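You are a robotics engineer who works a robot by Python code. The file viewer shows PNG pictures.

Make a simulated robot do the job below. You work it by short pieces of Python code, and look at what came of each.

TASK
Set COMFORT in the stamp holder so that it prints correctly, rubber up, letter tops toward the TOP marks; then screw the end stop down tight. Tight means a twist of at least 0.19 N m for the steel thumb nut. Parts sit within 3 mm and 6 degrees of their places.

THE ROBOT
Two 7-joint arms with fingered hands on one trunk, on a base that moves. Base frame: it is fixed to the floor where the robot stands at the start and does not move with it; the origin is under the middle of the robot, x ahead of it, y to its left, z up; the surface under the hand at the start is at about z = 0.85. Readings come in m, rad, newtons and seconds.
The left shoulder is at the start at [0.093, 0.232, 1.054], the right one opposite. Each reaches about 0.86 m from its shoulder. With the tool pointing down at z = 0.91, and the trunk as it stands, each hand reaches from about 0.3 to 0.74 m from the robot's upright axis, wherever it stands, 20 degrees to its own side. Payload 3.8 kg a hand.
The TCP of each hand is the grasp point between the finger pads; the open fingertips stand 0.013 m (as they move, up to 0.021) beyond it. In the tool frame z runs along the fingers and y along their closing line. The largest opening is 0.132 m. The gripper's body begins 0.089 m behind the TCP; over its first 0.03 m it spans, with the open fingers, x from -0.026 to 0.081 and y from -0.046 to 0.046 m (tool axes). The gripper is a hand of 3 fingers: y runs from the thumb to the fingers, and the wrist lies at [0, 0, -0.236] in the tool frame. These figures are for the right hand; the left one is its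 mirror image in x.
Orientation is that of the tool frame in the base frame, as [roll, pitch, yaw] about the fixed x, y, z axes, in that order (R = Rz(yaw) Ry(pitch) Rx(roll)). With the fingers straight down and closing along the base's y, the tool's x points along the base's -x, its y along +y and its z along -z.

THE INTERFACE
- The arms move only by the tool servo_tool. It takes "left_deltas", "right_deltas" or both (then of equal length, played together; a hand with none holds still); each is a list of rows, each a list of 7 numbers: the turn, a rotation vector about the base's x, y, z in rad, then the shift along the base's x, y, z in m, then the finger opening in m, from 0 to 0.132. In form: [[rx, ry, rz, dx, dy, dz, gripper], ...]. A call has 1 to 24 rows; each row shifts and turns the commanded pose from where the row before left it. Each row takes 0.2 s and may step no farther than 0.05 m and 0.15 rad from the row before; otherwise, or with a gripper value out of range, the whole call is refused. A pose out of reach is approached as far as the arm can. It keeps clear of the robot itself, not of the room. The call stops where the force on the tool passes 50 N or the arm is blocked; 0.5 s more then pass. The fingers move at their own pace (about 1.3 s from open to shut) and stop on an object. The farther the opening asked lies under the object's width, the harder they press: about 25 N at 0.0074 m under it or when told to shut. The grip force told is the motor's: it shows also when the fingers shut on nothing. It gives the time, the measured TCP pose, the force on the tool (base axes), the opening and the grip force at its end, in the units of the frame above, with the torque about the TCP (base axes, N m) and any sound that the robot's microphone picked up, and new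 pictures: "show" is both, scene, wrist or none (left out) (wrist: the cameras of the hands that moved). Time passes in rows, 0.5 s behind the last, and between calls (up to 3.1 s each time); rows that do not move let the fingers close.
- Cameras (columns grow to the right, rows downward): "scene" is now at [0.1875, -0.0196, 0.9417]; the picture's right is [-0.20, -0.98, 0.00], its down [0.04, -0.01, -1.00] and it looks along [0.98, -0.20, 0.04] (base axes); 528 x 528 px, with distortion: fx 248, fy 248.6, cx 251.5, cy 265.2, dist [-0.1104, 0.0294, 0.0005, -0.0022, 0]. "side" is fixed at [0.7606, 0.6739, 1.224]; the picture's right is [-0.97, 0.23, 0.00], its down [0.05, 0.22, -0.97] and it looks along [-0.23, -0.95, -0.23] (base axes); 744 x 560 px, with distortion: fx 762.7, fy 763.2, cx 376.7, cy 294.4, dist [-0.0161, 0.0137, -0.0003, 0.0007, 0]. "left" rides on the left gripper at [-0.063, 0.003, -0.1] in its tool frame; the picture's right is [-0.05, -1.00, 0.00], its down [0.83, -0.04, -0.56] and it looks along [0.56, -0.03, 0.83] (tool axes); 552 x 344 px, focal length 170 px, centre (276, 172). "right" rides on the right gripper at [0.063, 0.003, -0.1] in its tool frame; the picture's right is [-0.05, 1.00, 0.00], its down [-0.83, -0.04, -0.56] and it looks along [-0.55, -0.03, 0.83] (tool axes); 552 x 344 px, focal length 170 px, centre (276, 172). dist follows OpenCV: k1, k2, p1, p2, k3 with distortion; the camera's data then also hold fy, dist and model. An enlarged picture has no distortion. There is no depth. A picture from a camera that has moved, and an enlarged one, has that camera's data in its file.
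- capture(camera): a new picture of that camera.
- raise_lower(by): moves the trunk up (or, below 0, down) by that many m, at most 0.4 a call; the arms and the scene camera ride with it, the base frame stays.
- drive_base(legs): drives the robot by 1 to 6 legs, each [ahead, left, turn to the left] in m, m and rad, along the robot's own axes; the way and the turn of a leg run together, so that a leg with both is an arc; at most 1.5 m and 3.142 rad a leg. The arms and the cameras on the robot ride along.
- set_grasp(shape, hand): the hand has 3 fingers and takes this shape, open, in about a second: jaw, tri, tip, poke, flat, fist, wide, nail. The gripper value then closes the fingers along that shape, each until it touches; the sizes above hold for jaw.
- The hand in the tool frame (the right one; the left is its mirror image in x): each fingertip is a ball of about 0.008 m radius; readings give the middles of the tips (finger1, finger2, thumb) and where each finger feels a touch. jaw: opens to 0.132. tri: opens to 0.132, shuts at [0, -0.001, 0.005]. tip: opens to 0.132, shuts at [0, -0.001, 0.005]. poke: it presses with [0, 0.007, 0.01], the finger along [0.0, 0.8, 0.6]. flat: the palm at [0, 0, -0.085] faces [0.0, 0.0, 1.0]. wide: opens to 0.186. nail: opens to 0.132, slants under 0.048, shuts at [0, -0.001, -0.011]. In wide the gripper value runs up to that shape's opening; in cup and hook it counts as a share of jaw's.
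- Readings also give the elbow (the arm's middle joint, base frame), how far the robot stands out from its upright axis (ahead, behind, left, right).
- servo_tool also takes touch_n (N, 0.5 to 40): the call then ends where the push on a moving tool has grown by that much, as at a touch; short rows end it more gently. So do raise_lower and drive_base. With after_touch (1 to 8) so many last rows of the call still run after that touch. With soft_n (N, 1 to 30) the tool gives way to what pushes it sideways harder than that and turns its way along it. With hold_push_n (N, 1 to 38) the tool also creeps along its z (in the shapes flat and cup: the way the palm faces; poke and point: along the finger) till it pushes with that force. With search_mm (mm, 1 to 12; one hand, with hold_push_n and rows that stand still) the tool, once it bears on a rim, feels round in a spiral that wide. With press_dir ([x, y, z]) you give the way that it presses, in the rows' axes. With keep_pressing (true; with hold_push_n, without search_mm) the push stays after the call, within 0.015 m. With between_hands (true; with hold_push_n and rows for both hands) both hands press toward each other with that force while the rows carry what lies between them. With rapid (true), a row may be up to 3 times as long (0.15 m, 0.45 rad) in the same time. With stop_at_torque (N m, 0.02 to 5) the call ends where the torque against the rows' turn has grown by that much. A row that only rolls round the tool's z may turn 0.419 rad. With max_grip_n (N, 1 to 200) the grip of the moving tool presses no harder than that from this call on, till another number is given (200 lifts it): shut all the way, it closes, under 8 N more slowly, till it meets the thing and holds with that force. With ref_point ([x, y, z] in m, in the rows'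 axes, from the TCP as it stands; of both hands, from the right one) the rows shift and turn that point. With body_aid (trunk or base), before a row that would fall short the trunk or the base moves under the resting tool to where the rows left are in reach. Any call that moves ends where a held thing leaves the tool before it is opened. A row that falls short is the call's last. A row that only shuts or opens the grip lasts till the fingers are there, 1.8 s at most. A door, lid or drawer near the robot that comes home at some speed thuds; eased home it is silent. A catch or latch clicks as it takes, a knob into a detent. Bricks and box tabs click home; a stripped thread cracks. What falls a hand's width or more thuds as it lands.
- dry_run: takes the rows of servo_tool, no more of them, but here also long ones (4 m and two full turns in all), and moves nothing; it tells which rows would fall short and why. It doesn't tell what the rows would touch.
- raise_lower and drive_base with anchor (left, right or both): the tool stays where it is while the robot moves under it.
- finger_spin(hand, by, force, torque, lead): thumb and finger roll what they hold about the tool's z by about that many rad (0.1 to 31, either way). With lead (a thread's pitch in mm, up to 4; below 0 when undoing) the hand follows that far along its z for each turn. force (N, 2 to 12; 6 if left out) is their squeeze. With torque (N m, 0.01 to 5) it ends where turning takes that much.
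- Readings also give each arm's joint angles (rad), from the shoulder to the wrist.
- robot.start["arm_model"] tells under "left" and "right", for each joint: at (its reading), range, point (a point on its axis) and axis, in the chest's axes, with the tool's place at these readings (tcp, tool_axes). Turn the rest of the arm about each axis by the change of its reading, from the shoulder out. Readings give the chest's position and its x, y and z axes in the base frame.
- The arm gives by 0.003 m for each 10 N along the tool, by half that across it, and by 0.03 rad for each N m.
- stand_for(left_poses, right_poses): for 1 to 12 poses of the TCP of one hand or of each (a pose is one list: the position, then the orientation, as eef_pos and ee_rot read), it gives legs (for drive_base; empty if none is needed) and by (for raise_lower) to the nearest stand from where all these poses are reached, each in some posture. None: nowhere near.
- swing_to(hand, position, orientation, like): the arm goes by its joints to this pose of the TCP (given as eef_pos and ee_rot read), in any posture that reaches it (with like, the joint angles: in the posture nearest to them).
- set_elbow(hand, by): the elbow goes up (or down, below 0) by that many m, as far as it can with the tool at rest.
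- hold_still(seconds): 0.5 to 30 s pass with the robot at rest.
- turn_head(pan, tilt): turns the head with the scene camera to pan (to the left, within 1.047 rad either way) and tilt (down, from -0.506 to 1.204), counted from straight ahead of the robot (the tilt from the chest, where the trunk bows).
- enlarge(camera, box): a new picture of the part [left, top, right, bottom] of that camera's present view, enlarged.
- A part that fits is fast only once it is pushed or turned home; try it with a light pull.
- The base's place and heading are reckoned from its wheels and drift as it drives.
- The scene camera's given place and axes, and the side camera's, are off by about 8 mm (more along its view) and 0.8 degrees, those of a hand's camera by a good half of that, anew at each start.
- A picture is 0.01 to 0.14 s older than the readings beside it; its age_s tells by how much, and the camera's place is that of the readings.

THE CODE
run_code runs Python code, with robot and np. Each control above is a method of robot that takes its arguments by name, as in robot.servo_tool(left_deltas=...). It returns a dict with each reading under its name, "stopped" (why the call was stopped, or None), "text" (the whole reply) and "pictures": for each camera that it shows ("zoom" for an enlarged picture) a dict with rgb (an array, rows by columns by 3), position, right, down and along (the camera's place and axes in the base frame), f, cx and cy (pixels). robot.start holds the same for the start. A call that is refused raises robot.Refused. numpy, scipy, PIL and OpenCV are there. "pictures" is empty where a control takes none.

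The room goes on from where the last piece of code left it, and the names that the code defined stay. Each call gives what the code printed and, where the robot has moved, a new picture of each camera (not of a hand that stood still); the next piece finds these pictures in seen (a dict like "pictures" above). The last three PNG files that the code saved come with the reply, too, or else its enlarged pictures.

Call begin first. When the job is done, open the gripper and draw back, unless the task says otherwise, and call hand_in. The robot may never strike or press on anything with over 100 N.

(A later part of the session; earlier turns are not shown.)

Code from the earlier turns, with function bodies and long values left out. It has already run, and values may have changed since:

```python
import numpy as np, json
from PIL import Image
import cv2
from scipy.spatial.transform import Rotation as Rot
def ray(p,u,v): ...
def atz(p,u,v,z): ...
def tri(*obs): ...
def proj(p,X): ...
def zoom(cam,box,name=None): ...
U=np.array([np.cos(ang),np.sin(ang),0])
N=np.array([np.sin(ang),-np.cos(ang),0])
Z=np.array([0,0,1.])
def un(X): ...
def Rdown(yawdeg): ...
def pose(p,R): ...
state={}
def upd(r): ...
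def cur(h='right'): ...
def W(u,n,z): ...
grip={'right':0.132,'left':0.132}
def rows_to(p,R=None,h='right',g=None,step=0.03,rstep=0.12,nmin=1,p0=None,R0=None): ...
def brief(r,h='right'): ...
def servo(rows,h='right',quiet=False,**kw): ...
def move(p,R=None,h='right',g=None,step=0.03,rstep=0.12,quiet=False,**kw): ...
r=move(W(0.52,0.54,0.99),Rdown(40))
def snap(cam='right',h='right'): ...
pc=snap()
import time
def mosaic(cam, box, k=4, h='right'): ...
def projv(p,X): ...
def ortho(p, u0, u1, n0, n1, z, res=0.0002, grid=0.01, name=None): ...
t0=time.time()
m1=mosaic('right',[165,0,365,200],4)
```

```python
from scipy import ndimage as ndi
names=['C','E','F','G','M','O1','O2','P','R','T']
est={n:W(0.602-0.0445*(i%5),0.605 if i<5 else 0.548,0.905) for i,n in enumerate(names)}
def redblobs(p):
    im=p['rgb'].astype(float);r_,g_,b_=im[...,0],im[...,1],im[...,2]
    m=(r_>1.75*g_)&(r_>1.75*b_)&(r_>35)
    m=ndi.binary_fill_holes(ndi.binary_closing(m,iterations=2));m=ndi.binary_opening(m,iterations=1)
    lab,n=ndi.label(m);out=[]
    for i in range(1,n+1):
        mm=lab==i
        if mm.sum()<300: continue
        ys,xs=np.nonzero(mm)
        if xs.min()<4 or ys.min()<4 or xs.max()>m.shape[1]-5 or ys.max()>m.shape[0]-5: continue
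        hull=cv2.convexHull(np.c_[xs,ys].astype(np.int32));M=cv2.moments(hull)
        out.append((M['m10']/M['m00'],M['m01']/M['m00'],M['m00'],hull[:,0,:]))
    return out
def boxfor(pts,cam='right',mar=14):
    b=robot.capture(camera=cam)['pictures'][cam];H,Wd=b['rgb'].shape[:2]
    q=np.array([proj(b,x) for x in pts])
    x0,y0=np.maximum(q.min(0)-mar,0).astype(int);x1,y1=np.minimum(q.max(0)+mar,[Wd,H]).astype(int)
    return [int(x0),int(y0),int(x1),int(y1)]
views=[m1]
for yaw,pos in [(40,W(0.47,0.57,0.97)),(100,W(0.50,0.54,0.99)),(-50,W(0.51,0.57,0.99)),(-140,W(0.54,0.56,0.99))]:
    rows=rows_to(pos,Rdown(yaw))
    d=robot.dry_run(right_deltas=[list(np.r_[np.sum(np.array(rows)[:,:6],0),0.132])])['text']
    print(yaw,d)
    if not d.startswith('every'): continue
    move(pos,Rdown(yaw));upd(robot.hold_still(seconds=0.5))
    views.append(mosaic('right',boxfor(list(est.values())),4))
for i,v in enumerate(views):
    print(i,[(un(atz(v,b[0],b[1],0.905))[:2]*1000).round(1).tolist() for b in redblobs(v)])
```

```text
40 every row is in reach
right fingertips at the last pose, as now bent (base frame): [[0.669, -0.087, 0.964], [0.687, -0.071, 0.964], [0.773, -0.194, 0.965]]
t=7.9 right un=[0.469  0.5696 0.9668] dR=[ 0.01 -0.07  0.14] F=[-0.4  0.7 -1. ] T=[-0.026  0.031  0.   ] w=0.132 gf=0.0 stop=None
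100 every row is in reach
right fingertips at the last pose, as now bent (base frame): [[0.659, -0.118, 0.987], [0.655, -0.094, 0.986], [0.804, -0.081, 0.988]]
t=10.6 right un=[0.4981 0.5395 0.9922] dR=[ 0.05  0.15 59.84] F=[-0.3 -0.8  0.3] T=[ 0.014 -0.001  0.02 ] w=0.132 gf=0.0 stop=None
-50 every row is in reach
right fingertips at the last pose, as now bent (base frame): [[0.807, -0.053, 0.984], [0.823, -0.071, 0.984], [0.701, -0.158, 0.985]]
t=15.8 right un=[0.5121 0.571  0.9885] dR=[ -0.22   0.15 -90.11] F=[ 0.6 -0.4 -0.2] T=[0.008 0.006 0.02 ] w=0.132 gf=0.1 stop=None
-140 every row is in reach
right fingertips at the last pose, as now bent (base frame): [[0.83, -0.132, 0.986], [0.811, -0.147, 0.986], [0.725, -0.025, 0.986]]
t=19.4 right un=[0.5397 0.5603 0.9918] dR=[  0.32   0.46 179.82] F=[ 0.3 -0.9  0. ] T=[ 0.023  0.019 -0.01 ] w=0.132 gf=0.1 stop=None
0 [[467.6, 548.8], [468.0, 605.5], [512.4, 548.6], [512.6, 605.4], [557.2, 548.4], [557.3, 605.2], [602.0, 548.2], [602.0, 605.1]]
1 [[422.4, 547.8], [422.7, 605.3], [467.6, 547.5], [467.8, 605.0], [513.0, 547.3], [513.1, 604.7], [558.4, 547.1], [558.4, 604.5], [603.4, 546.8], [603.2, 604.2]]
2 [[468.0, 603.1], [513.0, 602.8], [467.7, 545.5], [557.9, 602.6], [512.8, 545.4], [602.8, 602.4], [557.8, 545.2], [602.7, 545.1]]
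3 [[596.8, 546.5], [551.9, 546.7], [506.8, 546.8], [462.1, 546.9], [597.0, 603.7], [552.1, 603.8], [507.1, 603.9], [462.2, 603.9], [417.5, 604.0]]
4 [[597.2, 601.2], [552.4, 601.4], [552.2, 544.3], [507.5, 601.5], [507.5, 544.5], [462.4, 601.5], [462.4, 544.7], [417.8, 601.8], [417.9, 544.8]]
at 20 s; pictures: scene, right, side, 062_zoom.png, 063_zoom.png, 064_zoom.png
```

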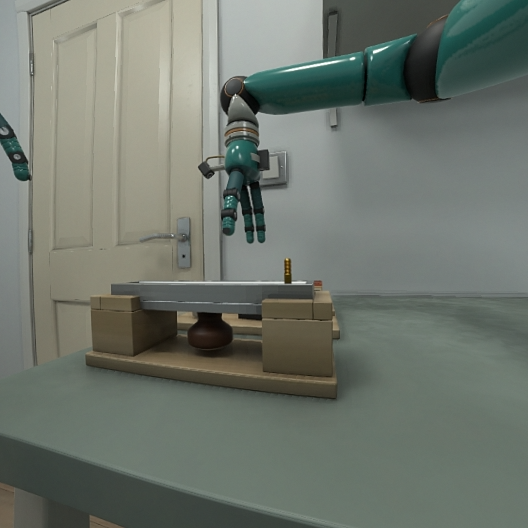

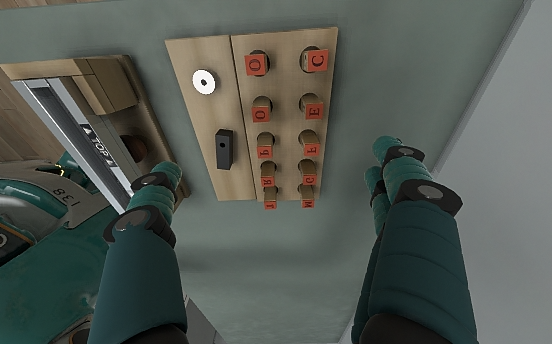

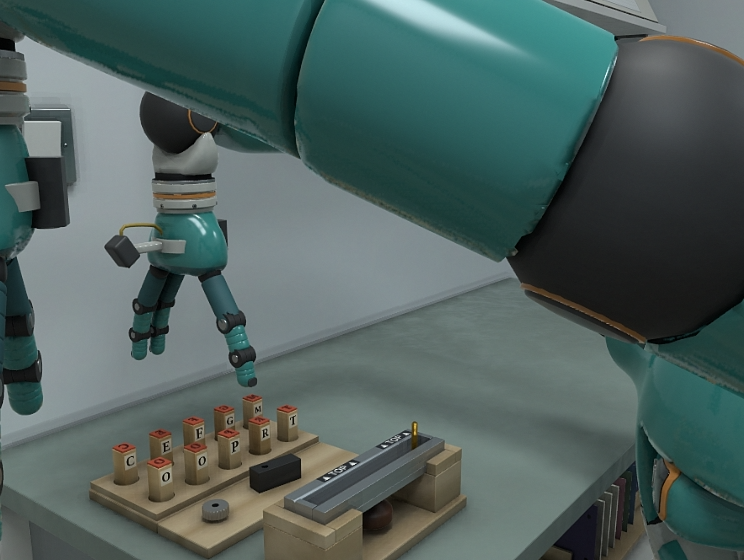

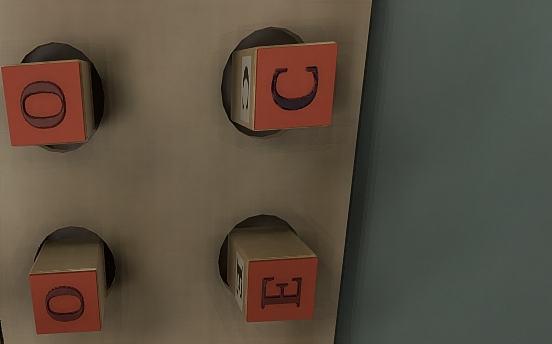

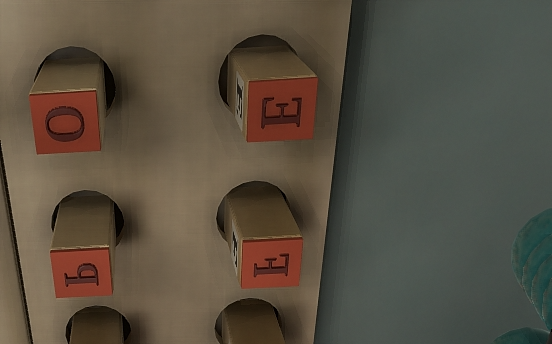

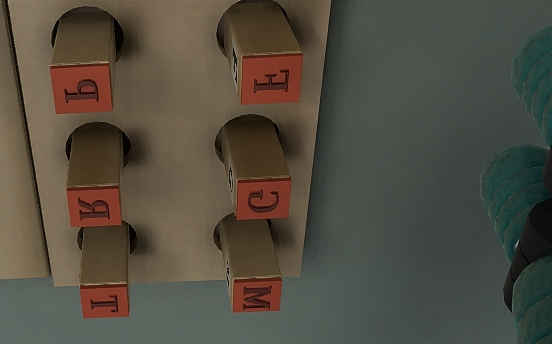

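```python
move(W(0.52,0.55,0.99),Rdown(-50))
move(W(0.50,0.55,0.99),Rdown(40))
for rv,pos in [(N*np.radians(-25),W(0.50,0.56,0.99)),(U*np.radians(-22),W(0.50,0.54,0.99))]:
    Rt=Rot.from_rotvec(rv)*Rdown(40)
    rows=rows_to(pos,Rt)
    d=robot.dry_run(right_deltas=rows)['text'];print(Rt.apply([0,0,1])@U,Rt.apply([0,0,1])@N,d)
    if not d.startswith('every'): continue
    move(pos,Rt);upd(robot.hold_still(seconds=0.5))
    views.append(mosaic('right',boxfor(list(est.values())),4))
move(W(0.50,0.55,0.99),Rdown(40))
from scipy.optimize import least_squares
def corr(p,c):
    # c: shift (3) and rotation vector (3) in the camera's own axes
    Rc=np.c_[p['right'],p['down'],p['along']];Rn=Rc@Rot.from_rotvec(c[3:6]).as_matrix()
    q=dict(p);q['position']=p['position']+Rc@c[:3];q['right'],q['down'],q['along']=Rn.T
    return q
obs=[]
for i,v in enumerate(views):
    for b in redblobs(v):
        X=atz(v,b[0],b[1],0.905);j=int(np.argmin([np.linalg.norm(X-est[n]) for n in names]))
        if np.linalg.norm(X-est[names[j]])<0.012: obs.append((i,j,b[0],b[1]))
def res(x):
    c=x[:6];z=x[6];P=x[7:27].reshape(10,2);dv=x[27:].reshape(-1,6)
    out=[]
    vs=[corr(corr(v,c),dv[i]) for i,v in enumerate(views)]
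    for i,j,a,b in obs: out+=list((proj(vs[i],W(*P[j],z))-[a,b])/0.5)
    out+=list((dv/np.array([.0004]*3+[.0015]*3)).ravel())+list(c/np.array([.004]*3+[.007]*3))
    return np.array(out)
x0=np.r_[np.zeros(6),0.905,np.array([un(est[n])[:2] for n in names]).ravel(),np.zeros(6*len(views))]
s=least_squares(res,x0,x_scale=0.001)
sd=np.sqrt(np.diag(np.linalg.inv(s.jac.T@s.jac)))
print('cal',s.x[:6],sd[:6],'z',s.x[6],sd[6],'rms',np.sqrt(np.mean(s.fun**2)),len(obs))
print(s.x[27:].reshape(-1,6)*1000)
CAL={'right':s.x[:6].copy()};ZT=s.x[6]
blk={n:s.x[7:27].reshape(10,2)[i] for i,n in enumerate(names)};print(blk)
```

```text
t=23.0 right un=[0.5183 0.5485 0.9899] dR=[  0.16  -0.01 -89.65] F=[0.6 0.5 0.2] T=[-0.008 -0.006 -0.01 ] w=0.132 gf=0.0 stop=None
t=26.3 right un=[0.5032 0.5506 0.989 ] dR=[-0.18  0.07 -0.43] F=[ 0.6 -0.  -0.4] T=[ 0.021 -0.009 -0.02 ] w=0.132 gf=0.1 stop=None
-0.42261826174069944 -1.422849648685171e-16 every row is in reach
right fingertips at the last pose, as now bent (base frame): [[0.683, -0.06, 0.991], [0.7, -0.046, 0.981], [0.788, -0.167, 0.987]]
t=27.7 right un=[0.4983 0.5586 0.9901] dR=[-15.9   19.27   0.19] F=[ 0.6 -0.5  0.3] T=[ 0.021 -0.009 -0.01 ] w=0.132 gf=0.0 stop=None
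-5.822417727957555e-17 0.3746065934159119 every row is in reach
right fingertips at the last pose, as now bent (base frame): [[0.678, -0.05, 0.958], [0.696, -0.035, 0.958], [0.776, -0.148, 1.015]]
t=30.2 right un=[0.4988 0.5398 0.9898] dR=[-16.56 -14.19  -0.02] F=[-0.7 -0.1  0. ] T=[ 0.07  -0.006  0.   ] w=0.132 gf=0.0 stop=None
t=32.0 right un=[0.4998 0.5507 0.9888] dR=[-0.26  0.08 -0.15] F=[ 0.5 -0.9  0.5] T=[ 0.005 -0.022  0.01 ] w=0.132 gf=0.1 stop=None
cal [ 0.0035 -0.0035  0.0038  0.0005 -0.0092  0.0045] [0.0004 0.0005 0.0012 0.0013 0.0024 0.0034] z 0.9036896811001072 0.0010548518542244456 rms 0.5154432846754918 63
[[ 0.1189 -0.1547 -1.0266  0.9239 -0.3003  0.2036]
 [ 0.0239  0.0418  0.4348  0.0766 -0.5957  0.7527]
 [-0.1391 -0.0295  0.6467 -0.1253 -0.1698  0.3421]
 [ 0.3922  0.569   0.0869 -1.569   0.9836  0.0322]
 [-0.3949  0.1929 -0.3741 -1.0077 -0.3826 -0.8609]
 [-0.274  -0.2004 -0.2203  0.7697 -0.5777 -0.4447]
 [ 0.3084 -0.4541  0.4899  0.9534  0.6204  0.1811]]
{'C': array([0.5976, 0.6025]), 'E': array([0.5536, 0.6023]), 'F': array([0.5096, 0.6021]), 'G': array([0.4655, 0.6019]), 'M': array([0.4214, 0.6017]), 'O1': array([0.5979, 0.5465]), 'O2': array([0.5539, 0.5463]), 'P': array([0.5098, 0.5461]), 'R': array([0.4657, 0.5459]), 'T': array([0.4217, 0.5457])}
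at 32 s; pictures: scene, right, side, 081_zoom.png, 082_zoom.png, 083_zoom.png
```

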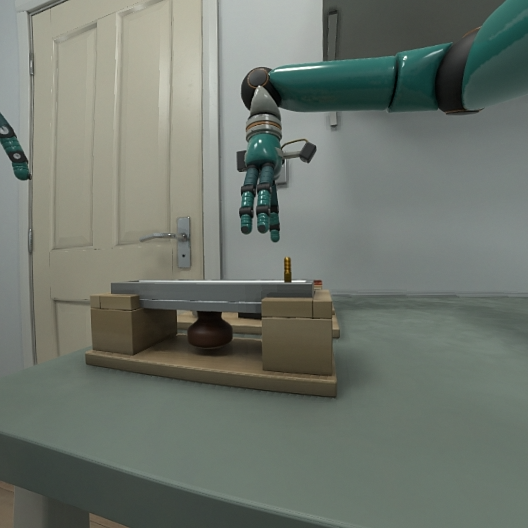

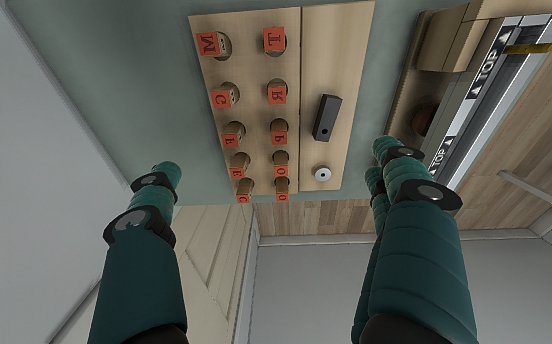

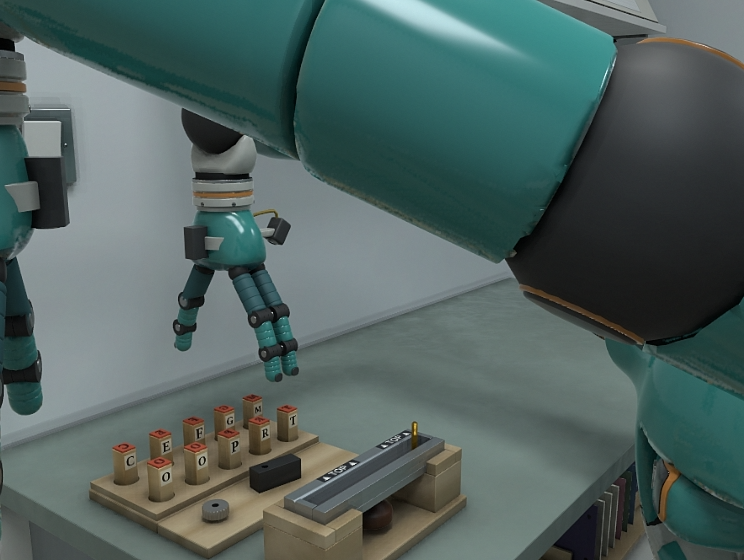

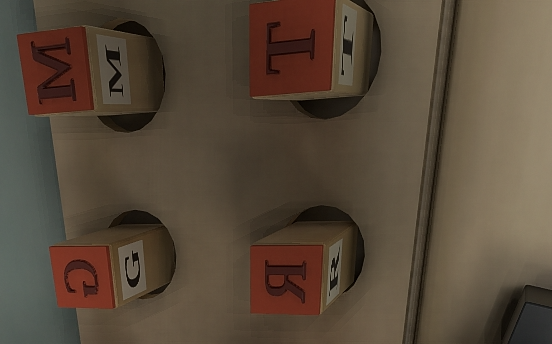

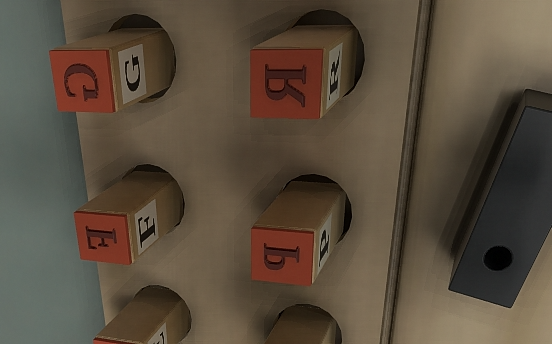

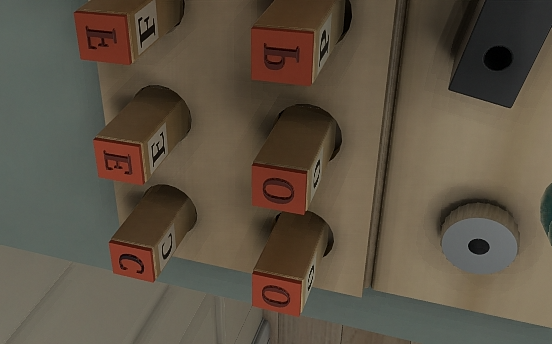

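```python
def shot(pts,k=4,cam='right',mar=10):
    return corr(mosaic(cam,boxfor(pts,cam,mar),k),CAL.get(cam,np.zeros(6)))
hp=[W(u,n,0.92) for u in(0.40,0.62) for n in(0.31,0.40)]
move(W(0.50,0.36,1.0),Rdown(40));upd(robot.hold_still(seconds=0.5))
h1=shot(hp)
move(W(0.56,0.40,1.0),Rdown(-50));upd(robot.hold_still(seconds=0.5))
h2=shot(hp)
ortho(h1,0.41,0.62,0.31,0.40,0.92,0.00018,name='a.png');ortho(h2,0.41,0.62,0.31,0.40,0.92,0.00018,name='b.png')
Image.fromarray(h1['rgb']).save('c.png')
```

```text
t=34.5 right un=[0.5013 0.3602 1.001 ] dR=[-0.27 -0.   -0.15] F=[0.2 0.1 0.2] T=[-0.009 -0.021 -0.01 ] w=0.132 gf=0.1 stop=None
t=38.3 right un=[0.5585 0.4004 1.0008] dR=[  0.03  -0.07 -89.94] F=[-0.3  0.8  0.1] T=[ 0.014 -0.001 -0.02 ] w=0.132 gf=0.1 stop=None
at 39 s; pictures: scene, right, side, a.png, b.png, c.png
```

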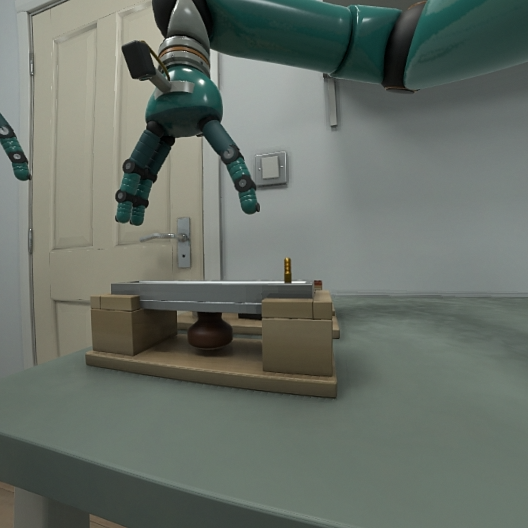

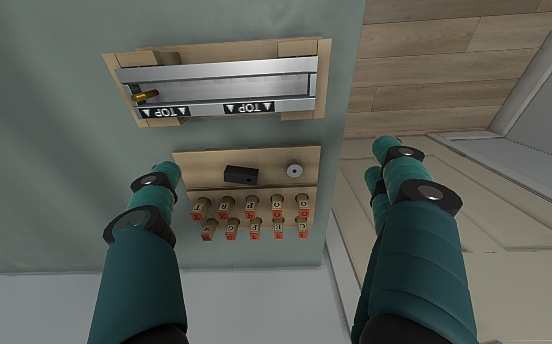

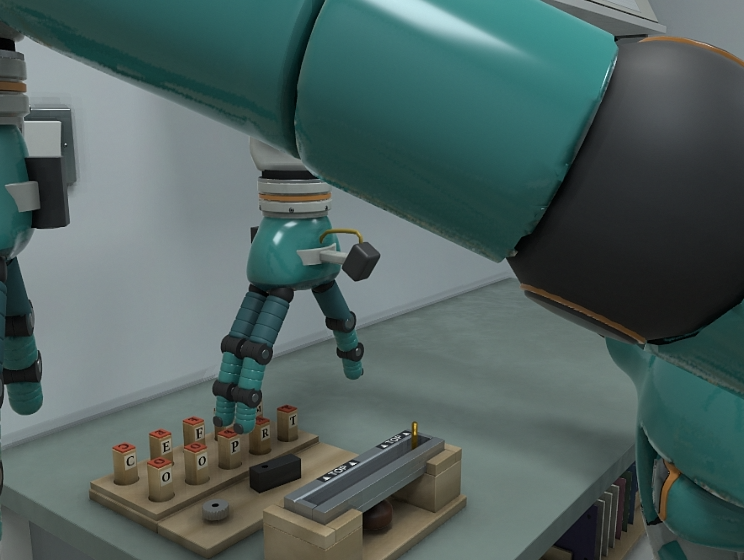

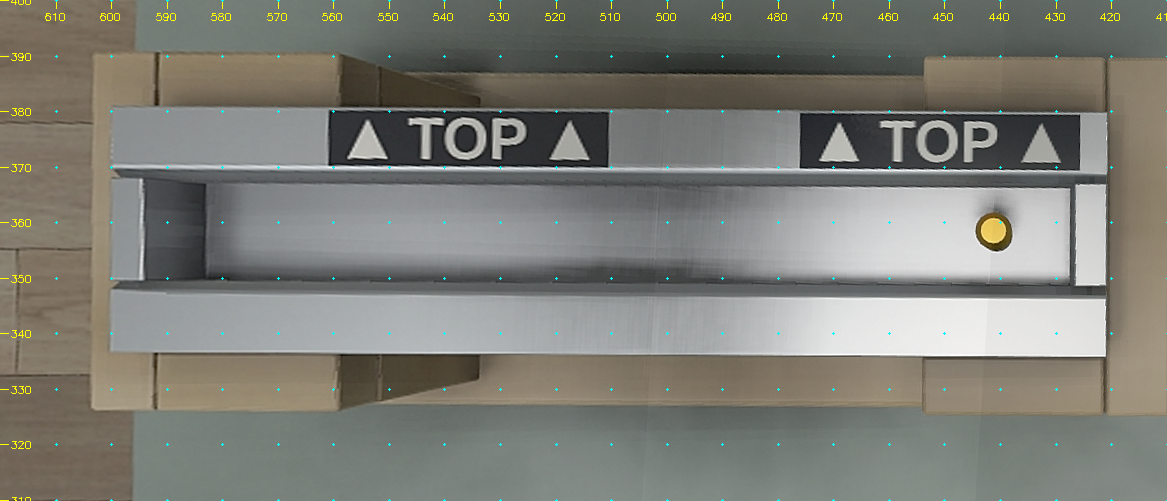

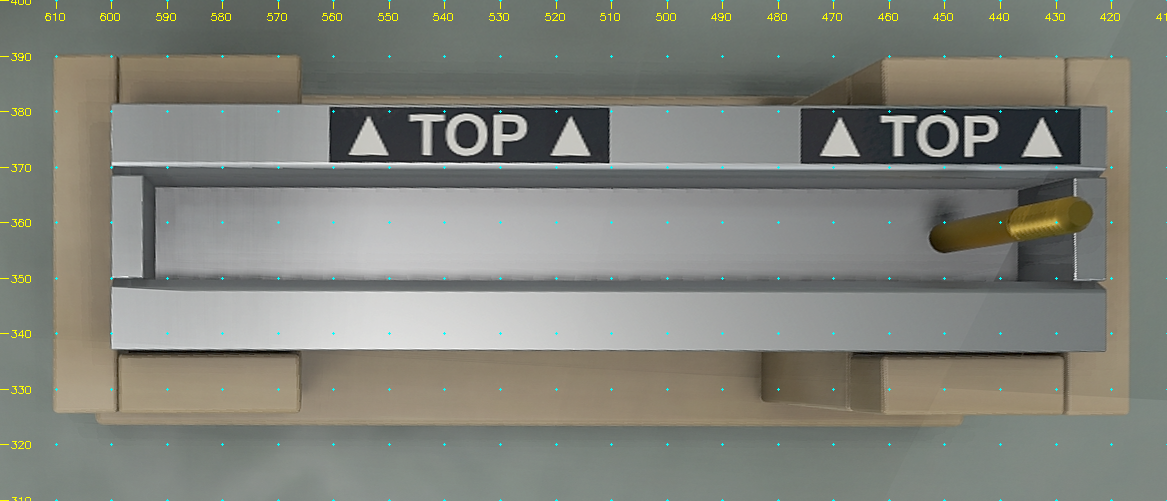

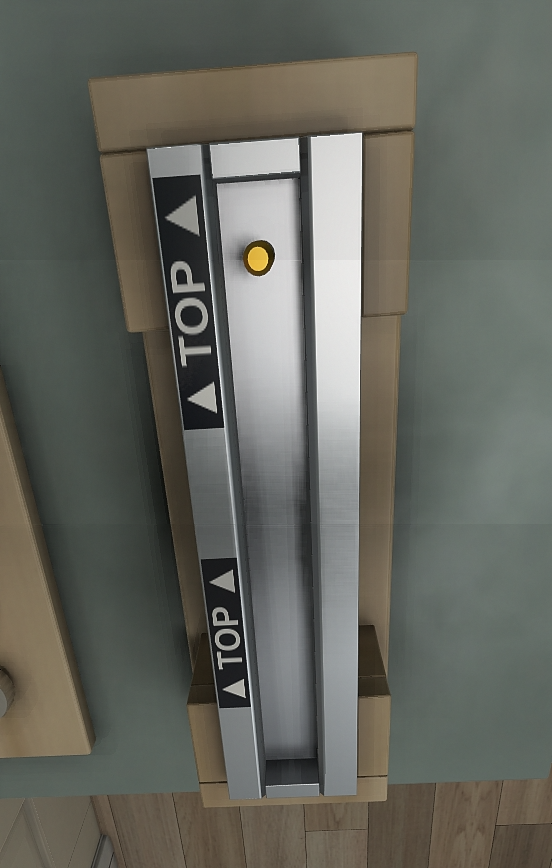

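```python
move(W(0.54,0.49,0.96),Rdown(-50));upd(robot.hold_still(seconds=0.5))
sp=[W(u,n,0.87) for u in(0.46,0.61) for n in(0.465,0.56)]
s2=shot(sp)
move(W(0.54,0.49,0.97),Rdown(40));upd(robot.hold_still(seconds=0.5))
s1=shot(sp)
ortho(s1,0.46,0.62,0.465,0.56,0.88,0.00015,name='a.png');ortho(s2,0.46,0.62,0.465,0.56,0.88,0.00015,name='b.png')
print(un(s1['position']),un(s2['position']))
ortho(s2,0.49,0.57,0.53,0.56,0.9045,0.00008,grid=0.005,name='c.png');
```

```text
t=40.0 right un=[0.5415 0.4902 0.9587] dR=[  0.16  -0.01 -89.71] F=[ 0.5 -0.4 -0.5] T=[-0.005  0.022 -0.03 ] w=0.132 gf=0.0 stop=None
t=43.6 right un=[0.5399 0.4887 0.9719] dR=[-0.01  0.07  0.14] F=[ 0.1  0.2 -0.6] T=[ 0.021 -0.009  0.02 ] w=0.132 gf=0.0 stop=None
[0.4758 0.4807 1.0666] [0.5462 0.4252 1.0543]
at 44 s; pictures: scene, right, side, a.png, b.png, c.png
```

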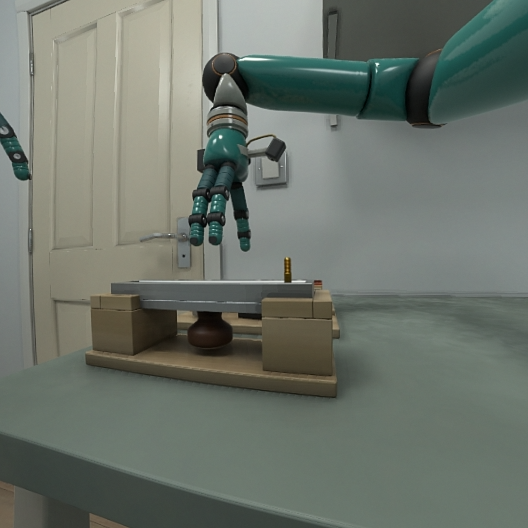

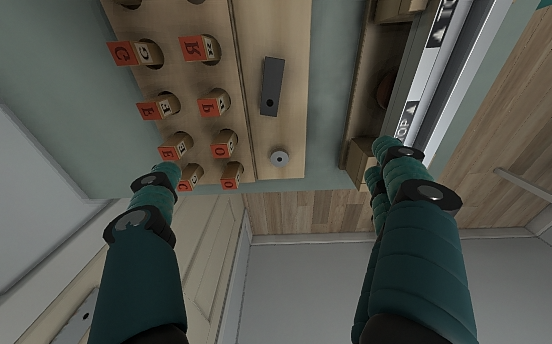

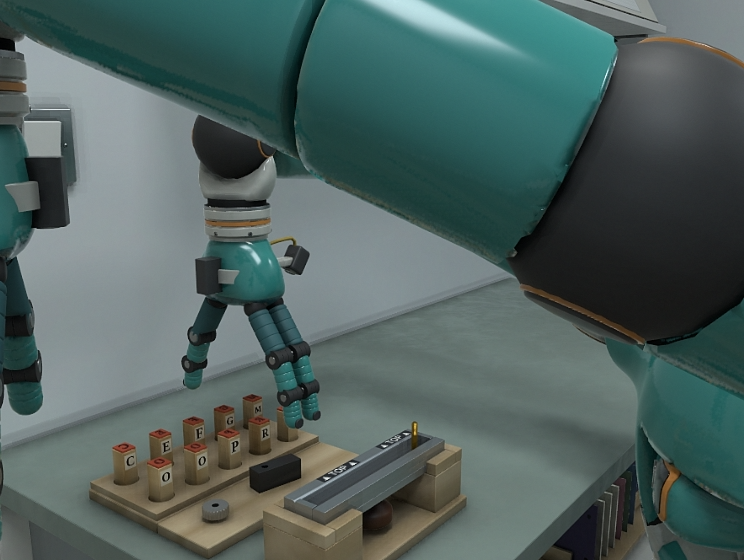

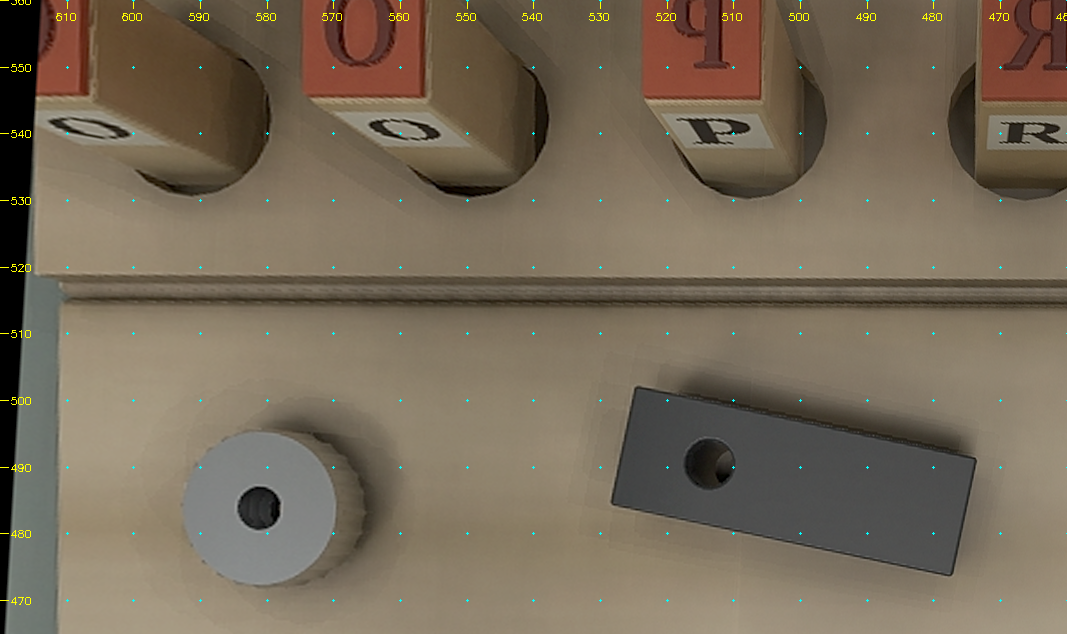

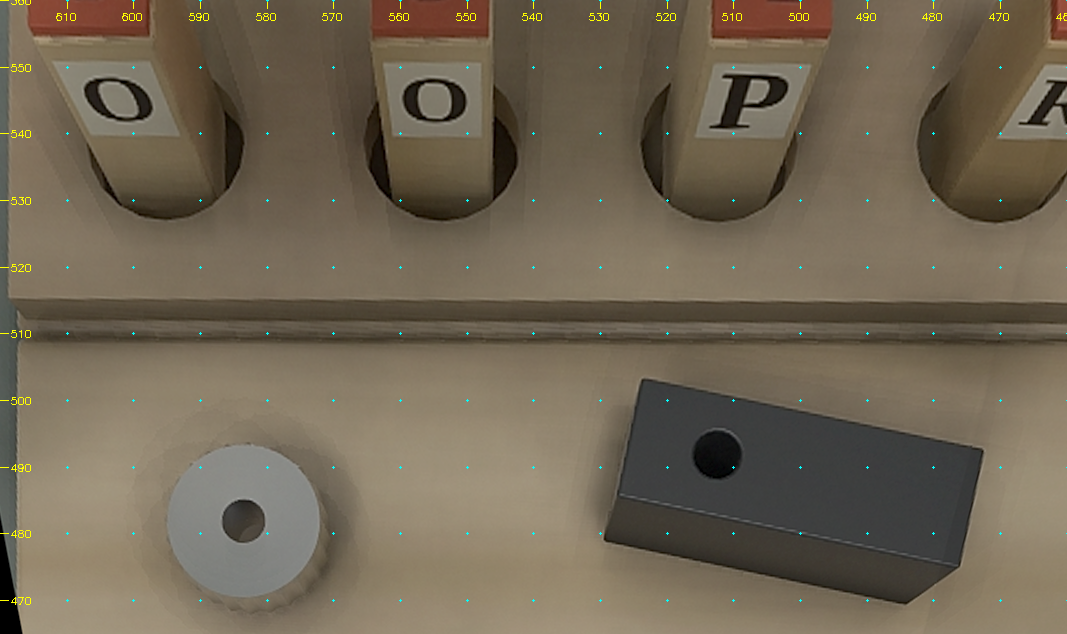

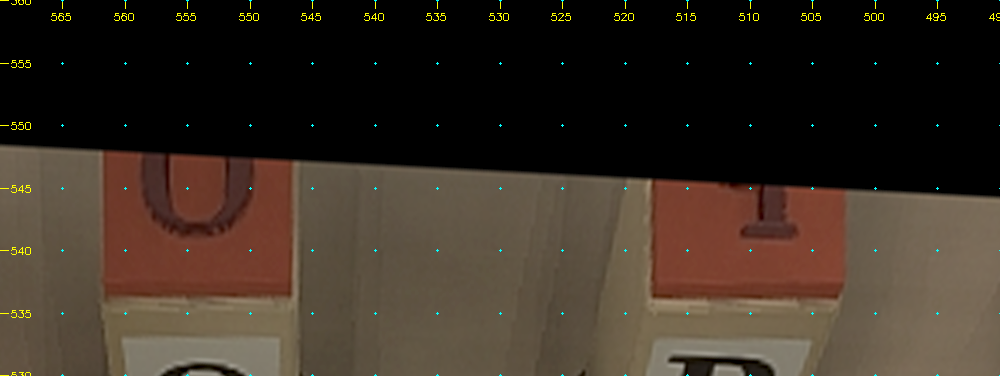

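```python
def opx(p,x,y,u1,n1,z,res): # ortho pixel -> observation
    q=projv(p,W(u1-x*res,n1-y*res,z));return (p,q[0],q[1])
def t2(a,b):
    X,e=tri(opx(s1,*a,0.62,0.56,0.88,0.00015),opx(s2,*b,0.62,0.56,0.88,0.00015));return un(X),e
print('nut',t2((259,508),(243,521)))
print('hole',t2((710,462),(717,453)))
for a,b in [((636,386),(642,379)),((976,459),(983,450)),((952,576),(959,567)),((611,503),(618,494))]: print('corner',t2(a,b))
for shape in ['tri','tip','nail']:
    r=upd(robot.set_grasp(shape=shape,hand='right'));print(shape,r['right_width'],r['right_fingertips'])
    for g in (0.04,0.03,0.018):
        r=servo([[0,0,0,0,0,0,g]]*2,quiet=True);print('  ',g,r['right_width'],r['right_fingertips'])
    p=zoom('right',[176,90,376,215],f'{shape}.png')
```

```text
nut (array([0.5849, 0.4839, 0.8734]), [0.0001, 0.0001])
hole (array([0.513 , 0.4907, 0.8832]), [0.0002, 0.0002])
corner (array([0.524 , 0.5019, 0.8826]), [0.0001, 0.0001])
corner (array([0.4738, 0.4911, 0.8832]), [0.0002, 0.0002])
corner (array([0.4773, 0.4739, 0.8832]), [0.0002, 0.0002])
corner (array([0.5275, 0.4846, 0.8833]), [0.0002, 0.0002])
tri 0.132 [[0.0114, 0.0738, 0.0055], [-0.0119, 0.0739, 0.0044], [0.0, -0.0741, 0.0043]]
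   0.04 0.0385 [[0.0119, 0.027, 0.005], [-0.012, 0.0267, 0.0047], [0.0, -0.0291, 0.004]]
   0.03 0.0293 [[0.0118, 0.022, 0.005], [-0.012, 0.022, 0.0056], [0.0001, -0.023, 0.0039]]
   0.018 0.0181 [[0.0112, 0.0173, 0.0048], [-0.0111, 0.0168, 0.0053], [-0.0007, -0.0174, 0.0041]]
tip 0.1247 [[0.0121, 0.0723, 0.006], [-0.0118, 0.0726, 0.0059], [-0.0004, -0.073, 0.0045]]
   0.04 0.0401 [[0.012, 0.0264, 0.0041], [-0.0116, 0.0272, 0.0047], [0.0007, -0.0298, 0.0041]]
   0.03 0.0291 [[0.0127, 0.0231, 0.0063], [-0.0124, 0.0231, 0.0057], [0.0007, -0.0245, 0.0041]]
   0.018 0.0178 [[0.0121, 0.0171, 0.0045], [-0.0115, 0.017, 0.005], [-0.0002, -0.0181, 0.0042]]
nail 0.1314 [[0.0117, 0.0718, 0.0054], [-0.0128, 0.0715, 0.0063], [-0.0005, -0.0735, 0.0052]]
   0.04 0.0401 [[0.0114, 0.0289, -0.011], [-0.0115, 0.0277, -0.0107], [0.0004, -0.0299, -0.0128]]
   0.03 0.0285 [[0.012, 0.0221, -0.0114], [-0.0117, 0.0216, -0.0113], [0.0003, -0.0229, -0.0116]]
   0.018 0.018 [[0.0118, 0.0167, -0.0106], [-0.0115, 0.0165, -0.0113], [0.0004, -0.0188, -0.0125]]
at 60 s; pictures: scene, right, side, tri.png, tip.png, nail.png
```

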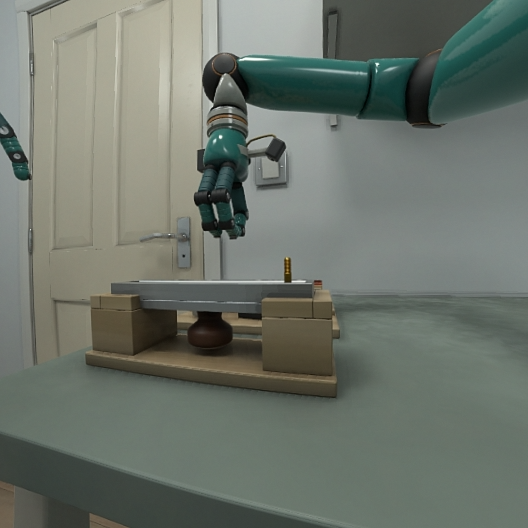

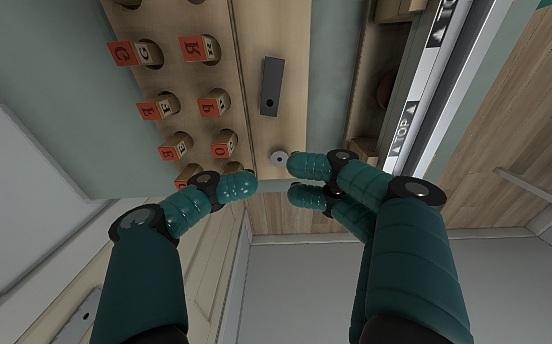

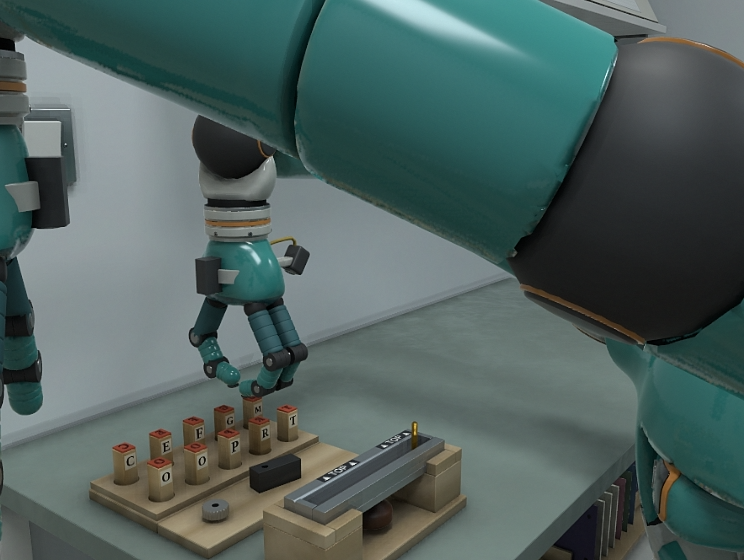

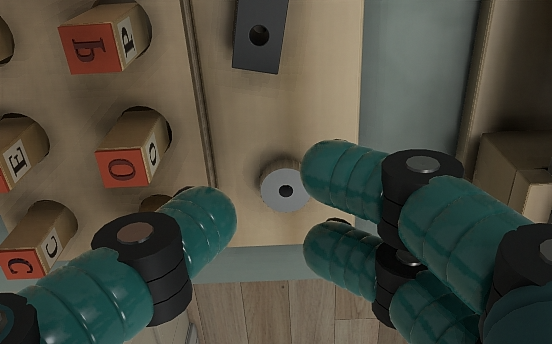

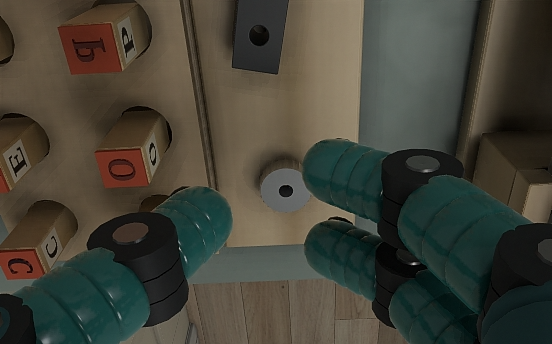

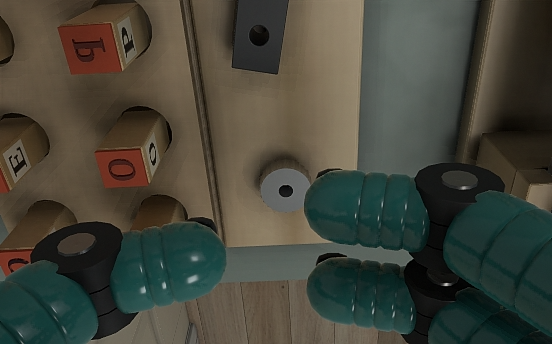

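```python
r=upd(robot.set_grasp(shape='jaw',hand='right'))
def goto(p,R=None,h='right',g=None,tol=0.0005,step=0.03,n=3,quiet=False,**kw):
    r=move(p,R,h,g,step,quiet=True,**kw)
    for i in range(n):
        if r['stopped']: break
        r=upd(robot.hold_still(seconds=0.5))
        pc,Rc=cur(h)
        if np.linalg.norm(pc-p)<tol and (R is None or (R*Rc.inv()).magnitude()<0.004): break
        if i<n-1: r=move(p,R,h,g,quiet=True)
    if not quiet: brief(r,h)
    return r
goto(W(0.50,0.46,0.99),Rdown(-50),g=0.028)
print(state['right_fingertips'])
b=robot.capture(camera='scene')['pictures']['scene'];q=proj(b,cur()[0]);print(q)
z=zoom('scene',[q[0]-50,q[1]-70,q[0]+50,q[1]+30],'a.png')
print(z['f'],(cur()[0]-z['position'])@z['along'],'mm/px',1000*((cur()[0]-z['position'])@z['along'])/z['f'])
```

```text
t=66.8 right un=[0.5008 0.4599 0.9904] dR=[ -0.04  -0.06 -89.71] F=[ 1.  -0.2  0. ] T=[ 0.021 -0.009  0.01 ] w=0.0283 gf=0.0 stop=None
[[0.0121, 0.0218, 0.005], [-0.0128, 0.0216, 0.0057], [0.0006, -0.0231, 0.0043]]
[248.3318 223.8524]
1272.4 0.31811362000000004 mm/px 0.2500107041810751
at 67 s; pictures: scene, right, side, a.png
```

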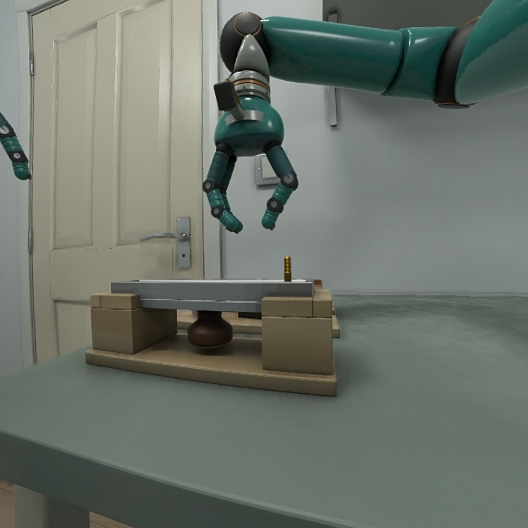

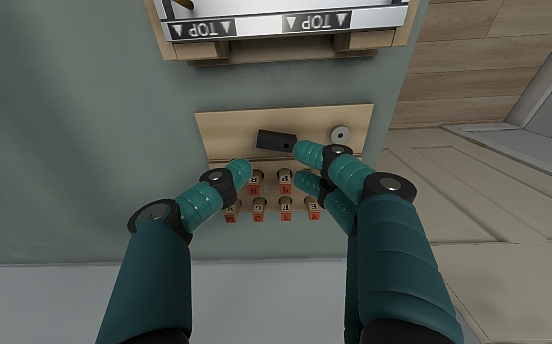

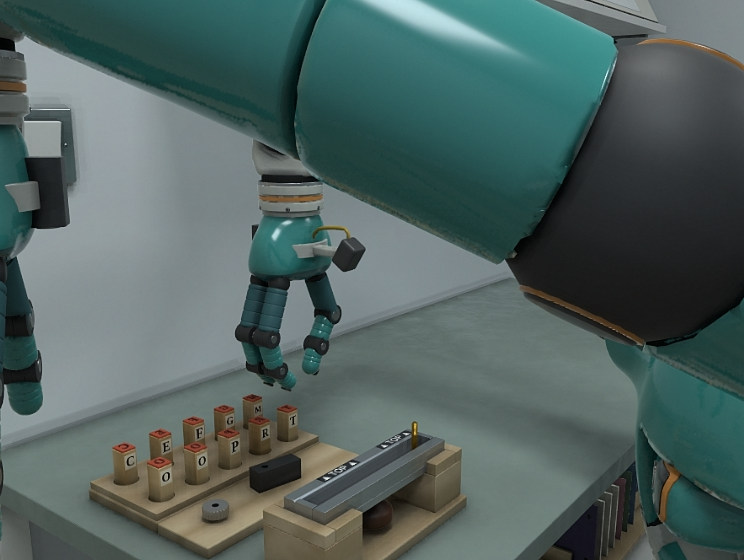

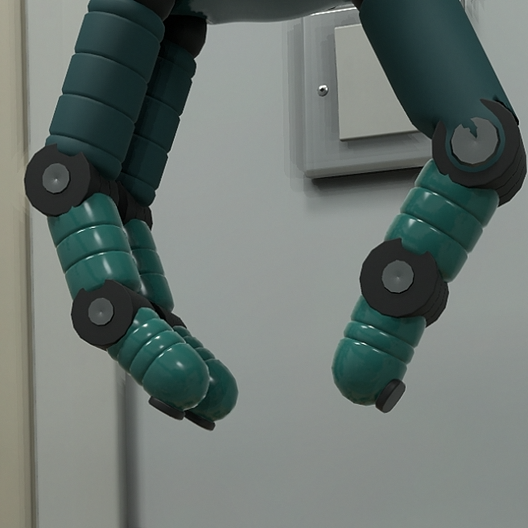

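```python
YAW=40-0.26
def B(n,z): return W(*blk[n],z)
goto(B('T',0.95),Rdown(YAW),g=0.027)
for i in range(3):
    servo([[0,0,0,0,0,0,0.027]])
for d in [(0,0,-0.005),(0,0,-0.005),(0.002,0,0),(-0.002,0,0),(0,0,-0.005)]:
    servo([[0,0,0,*W(*d),0.027]]); brief(upd(robot.hold_still(seconds=0.5)))
v=shot([B('T',0.9)],6,mar=30)
print([(un(atz(v,b[0],b[1],ZT))[:2]*1000).round(1).tolist() for b in redblobs(v)])
Image.fromarray(v['rgb']).save('a.png')
```

```text
t=72.7 right un=[0.424  0.5467 0.9512] dR=[ 0.08 -0.15 -0.32] F=[-0.9  0.3  0. ] T=[ 0.024 -0.045 -0.01 ] w=0.0283 gf=0.0 stop=None
t=72.9 right un=[0.4239 0.5467 0.9512] dR=[ 0.05 -0.11 -0.32] F=[-0.4 -0.2  0.4] T=[ 0.012 -0.029 -0.02 ] w=0.0283 gf=0.0 stop=None
t=73.2 right un=[0.4238 0.5467 0.9512] dR=[ 0.05 -0.11 -0.32] F=[0.1 0.5 0.4] T=[0.005 0.056 0.   ] w=0.0283 gf=0.1 stop=None
t=73.5 right un=[0.4238 0.5467 0.9512] dR=[ 0.05 -0.11 -0.32] F=[-0.6 -0.4 -0.1] T=[ 0.028 -0.002 -0.01 ] w=0.0283 gf=0.1 stop=None
t=74.1 right un=[0.4227 0.5461 0.9456] dR=[ 0.05 -0.11 -0.32] F=[-0.3  0.1 -0.5] T=[-0.008 -0.006  0.04 ] w=0.0283 gf=0.0 stop=None
t=74.6 right un=[0.4227 0.5459 0.9457] dR=[ 0.05 -0.11 -0.32] F=[-0.2  0.2  0.2] T=[ 0.028 -0.002  0.01 ] w=0.0283 gf=0.0 stop=None
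t=75.2 right un=[0.4225 0.5471 0.9406] dR=[ 0.05 -0.11 -0.32] F=[-0.3 -0.1  0.4] T=[-0.028  0.002 -0.01 ] w=0.0283 gf=0.1 stop=None
t=75.7 right un=[0.4225 0.5471 0.9407] dR=[ 0.05 -0.11 -0.32] F=[-0.6 -0.4 -0.7] T=[ 0.021 -0.009  0.01 ] w=0.0283 gf=0.0 stop=None
t=76.2 right un=[0.4266 0.5466 0.9411] dR=[ 0.08 -0.15 -0.32] F=[1.1 1.5 0. ] T=[ 0.005  0.056 -0.03 ] w=0.0283 gf=0.1 stop=None
t=76.7 right un=[0.4266 0.5466 0.941 ] dR=[ 0.05 -0.11 -0.32] F=[-0.1  0.  -0.6] T=[ 0.027 -0.017  0.   ] w=0.0283 gf=0.0 stop=None
t=77.2 right un=[0.4231 0.5463 0.9405] dR=[ 0.08 -0.15 -0.32] F=[-0.3  0.4 -0.4] T=[-0.021  0.009 -0.01 ] w=0.0283 gf=0.1 stop=None
t=77.7 right un=[0.4231 0.5463 0.9404] dR=[ 0.05 -0.11 -0.32] F=[-0.9 -0.1 -0.2] T=[-0.031 -0.026  0.01 ] w=0.0283 gf=0.1 stop=None
t=78.2 right un=[0.423  0.5477 0.935 ] dR=[ 0.08 -0.23 -0.32] F=[-0.1  0.8  1. ] T=[0. 0. 0.] w=0.0283 gf=0.0 stop=None
t=78.7 right un=[0.4228 0.5477 0.9351] dR=[ 0.01 -0.07 -0.37] F=[ 0.3 -0.1  0.6] T=[-0.042  0.004  0.02 ] w=0.0283 gf=0.0 stop=None
[[422.6, 545.4]]
at 79 s; pictures: scene, right, side, a.png
```

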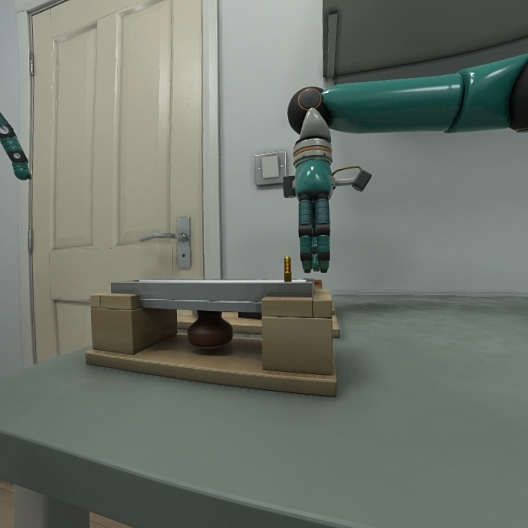

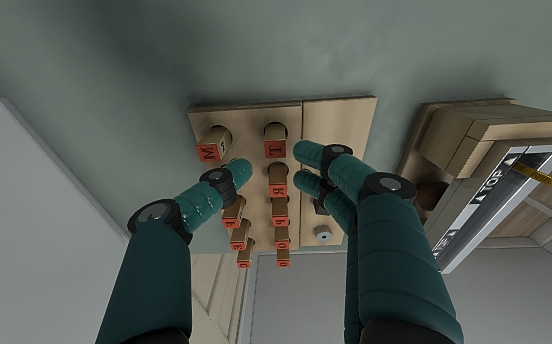

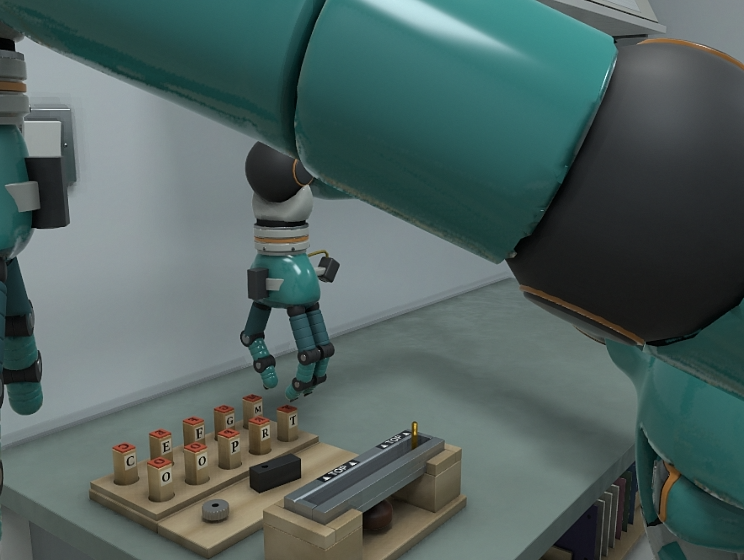

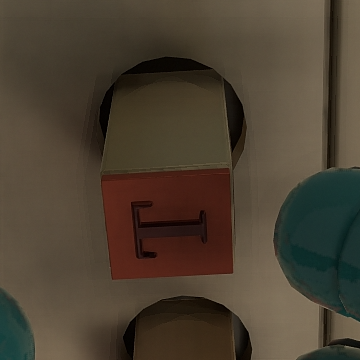

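```python
def step(du=0,dn=0,dz=0,g=None,n=None,yaw=0,h='right',sz=0.01,**kw):
    d=W(du,dn,dz)
    if n is None: n=max(1,int(np.ceil(np.linalg.norm(d)/sz)),int(np.ceil(abs(np.radians(yaw))/0.1)))
    if g is None: g=grip[h]
    return servo([[0,0,float(np.radians(yaw))/n,*map(float,d/n),g]]*n,h,**kw)
def settle(s=0.5,h='right',quiet=True):
    r=upd(robot.hold_still(seconds=s))
    if not quiet: brief(r,h)
    return r
def redblobs(p,thr=1.6):
    im=cv2.GaussianBlur(p['rgb'],(0,0),0.8).astype(float);r_,g_,b_=im[...,0],im[...,1],im[...,2]
    m=(r_>thr*g_+2)&(r_>thr*b_+2)&(r_>18)
    m=ndi.binary_fill_holes(ndi.binary_closing(m,iterations=2));m=ndi.binary_opening(m,iterations=3)
    lab,n=ndi.label(m);out=[]
    for i in range(1,n+1):
        mm=lab==i
        if mm.sum()<500: continue
        ys,xs=np.nonzero(mm)
        if xs.min()<4 or ys.min()<4 or xs.max()>m.shape[1]-5 or ys.max()>m.shape[0]-5: continue
        hull=cv2.convexHull(np.c_[xs,ys].astype(np.int32));M=cv2.moments(hull)
        out.append((M['m10']/M['m00'],M['m01']/M['m00'],M['m00'],hull[:,0,:]))
    return out
def relblock(X,z=None,name=None,mar=34):
    v=shot([X],6,mar=mar);z=X[2] if z is None else z
    bs=redblobs(v);c=[atz(v,b[0],b[1],z) for b in bs];j=int(np.argmin([np.linalg.norm(x-X) for x in c]))
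    if name:
        im=np.clip(255*(v['rgb']/255.)**0.6,0,255).astype(np.uint8);cv2.polylines(im,[bs[j][3]],True,(0,255,0),1);Image.fromarray(im).save(name)
    return un(c[j]-cur()[0]),v
step(0,-0.002,-0.02);settle(quiet=False)
d,v=relblock(B('T',ZT),name='a.png',mar=45);print(d*1000,state['right_fingertips'])
p,R=cur()
im=np.clip(255*(v['rgb']/255.)**0.6,0,255).astype(np.uint8)
for t in state['right_fingertips']:
    X=p+R.apply(t);q=proj(v,X);cv2.circle(im,(int(q[0]),int(q[1])),int(0.008*v['f']/((X-v['position'])@v['along'])),(255,255,0),1)
Image.fromarray(im).save('b.png')
```

```text
t=79.7 right un=[0.4227 0.5451 0.9156] dR=[-0.08 -0.14 -0.37] F=[0.6 0.5 0.1] T=[ 0.014 -0.001  0.01 ] w=0.0283 gf=0.2 stop=None
t=80.2 right un=[0.4227 0.5451 0.9157] dR=[-0.16 -0.13 -0.37] F=[-0.1  0.1 -0.2] T=[ 0.028 -0.002  0.03 ] w=0.0283 gf=0.2 stop=None
[ -1.3148   0.5232 -12.0103] [[0.0121, 0.0218, 0.005], [-0.0128, 0.0216, 0.0057], [0.0006, -0.0231, 0.0043]]
at 80 s; pictures: scene, right, side, a.png, b.png
```

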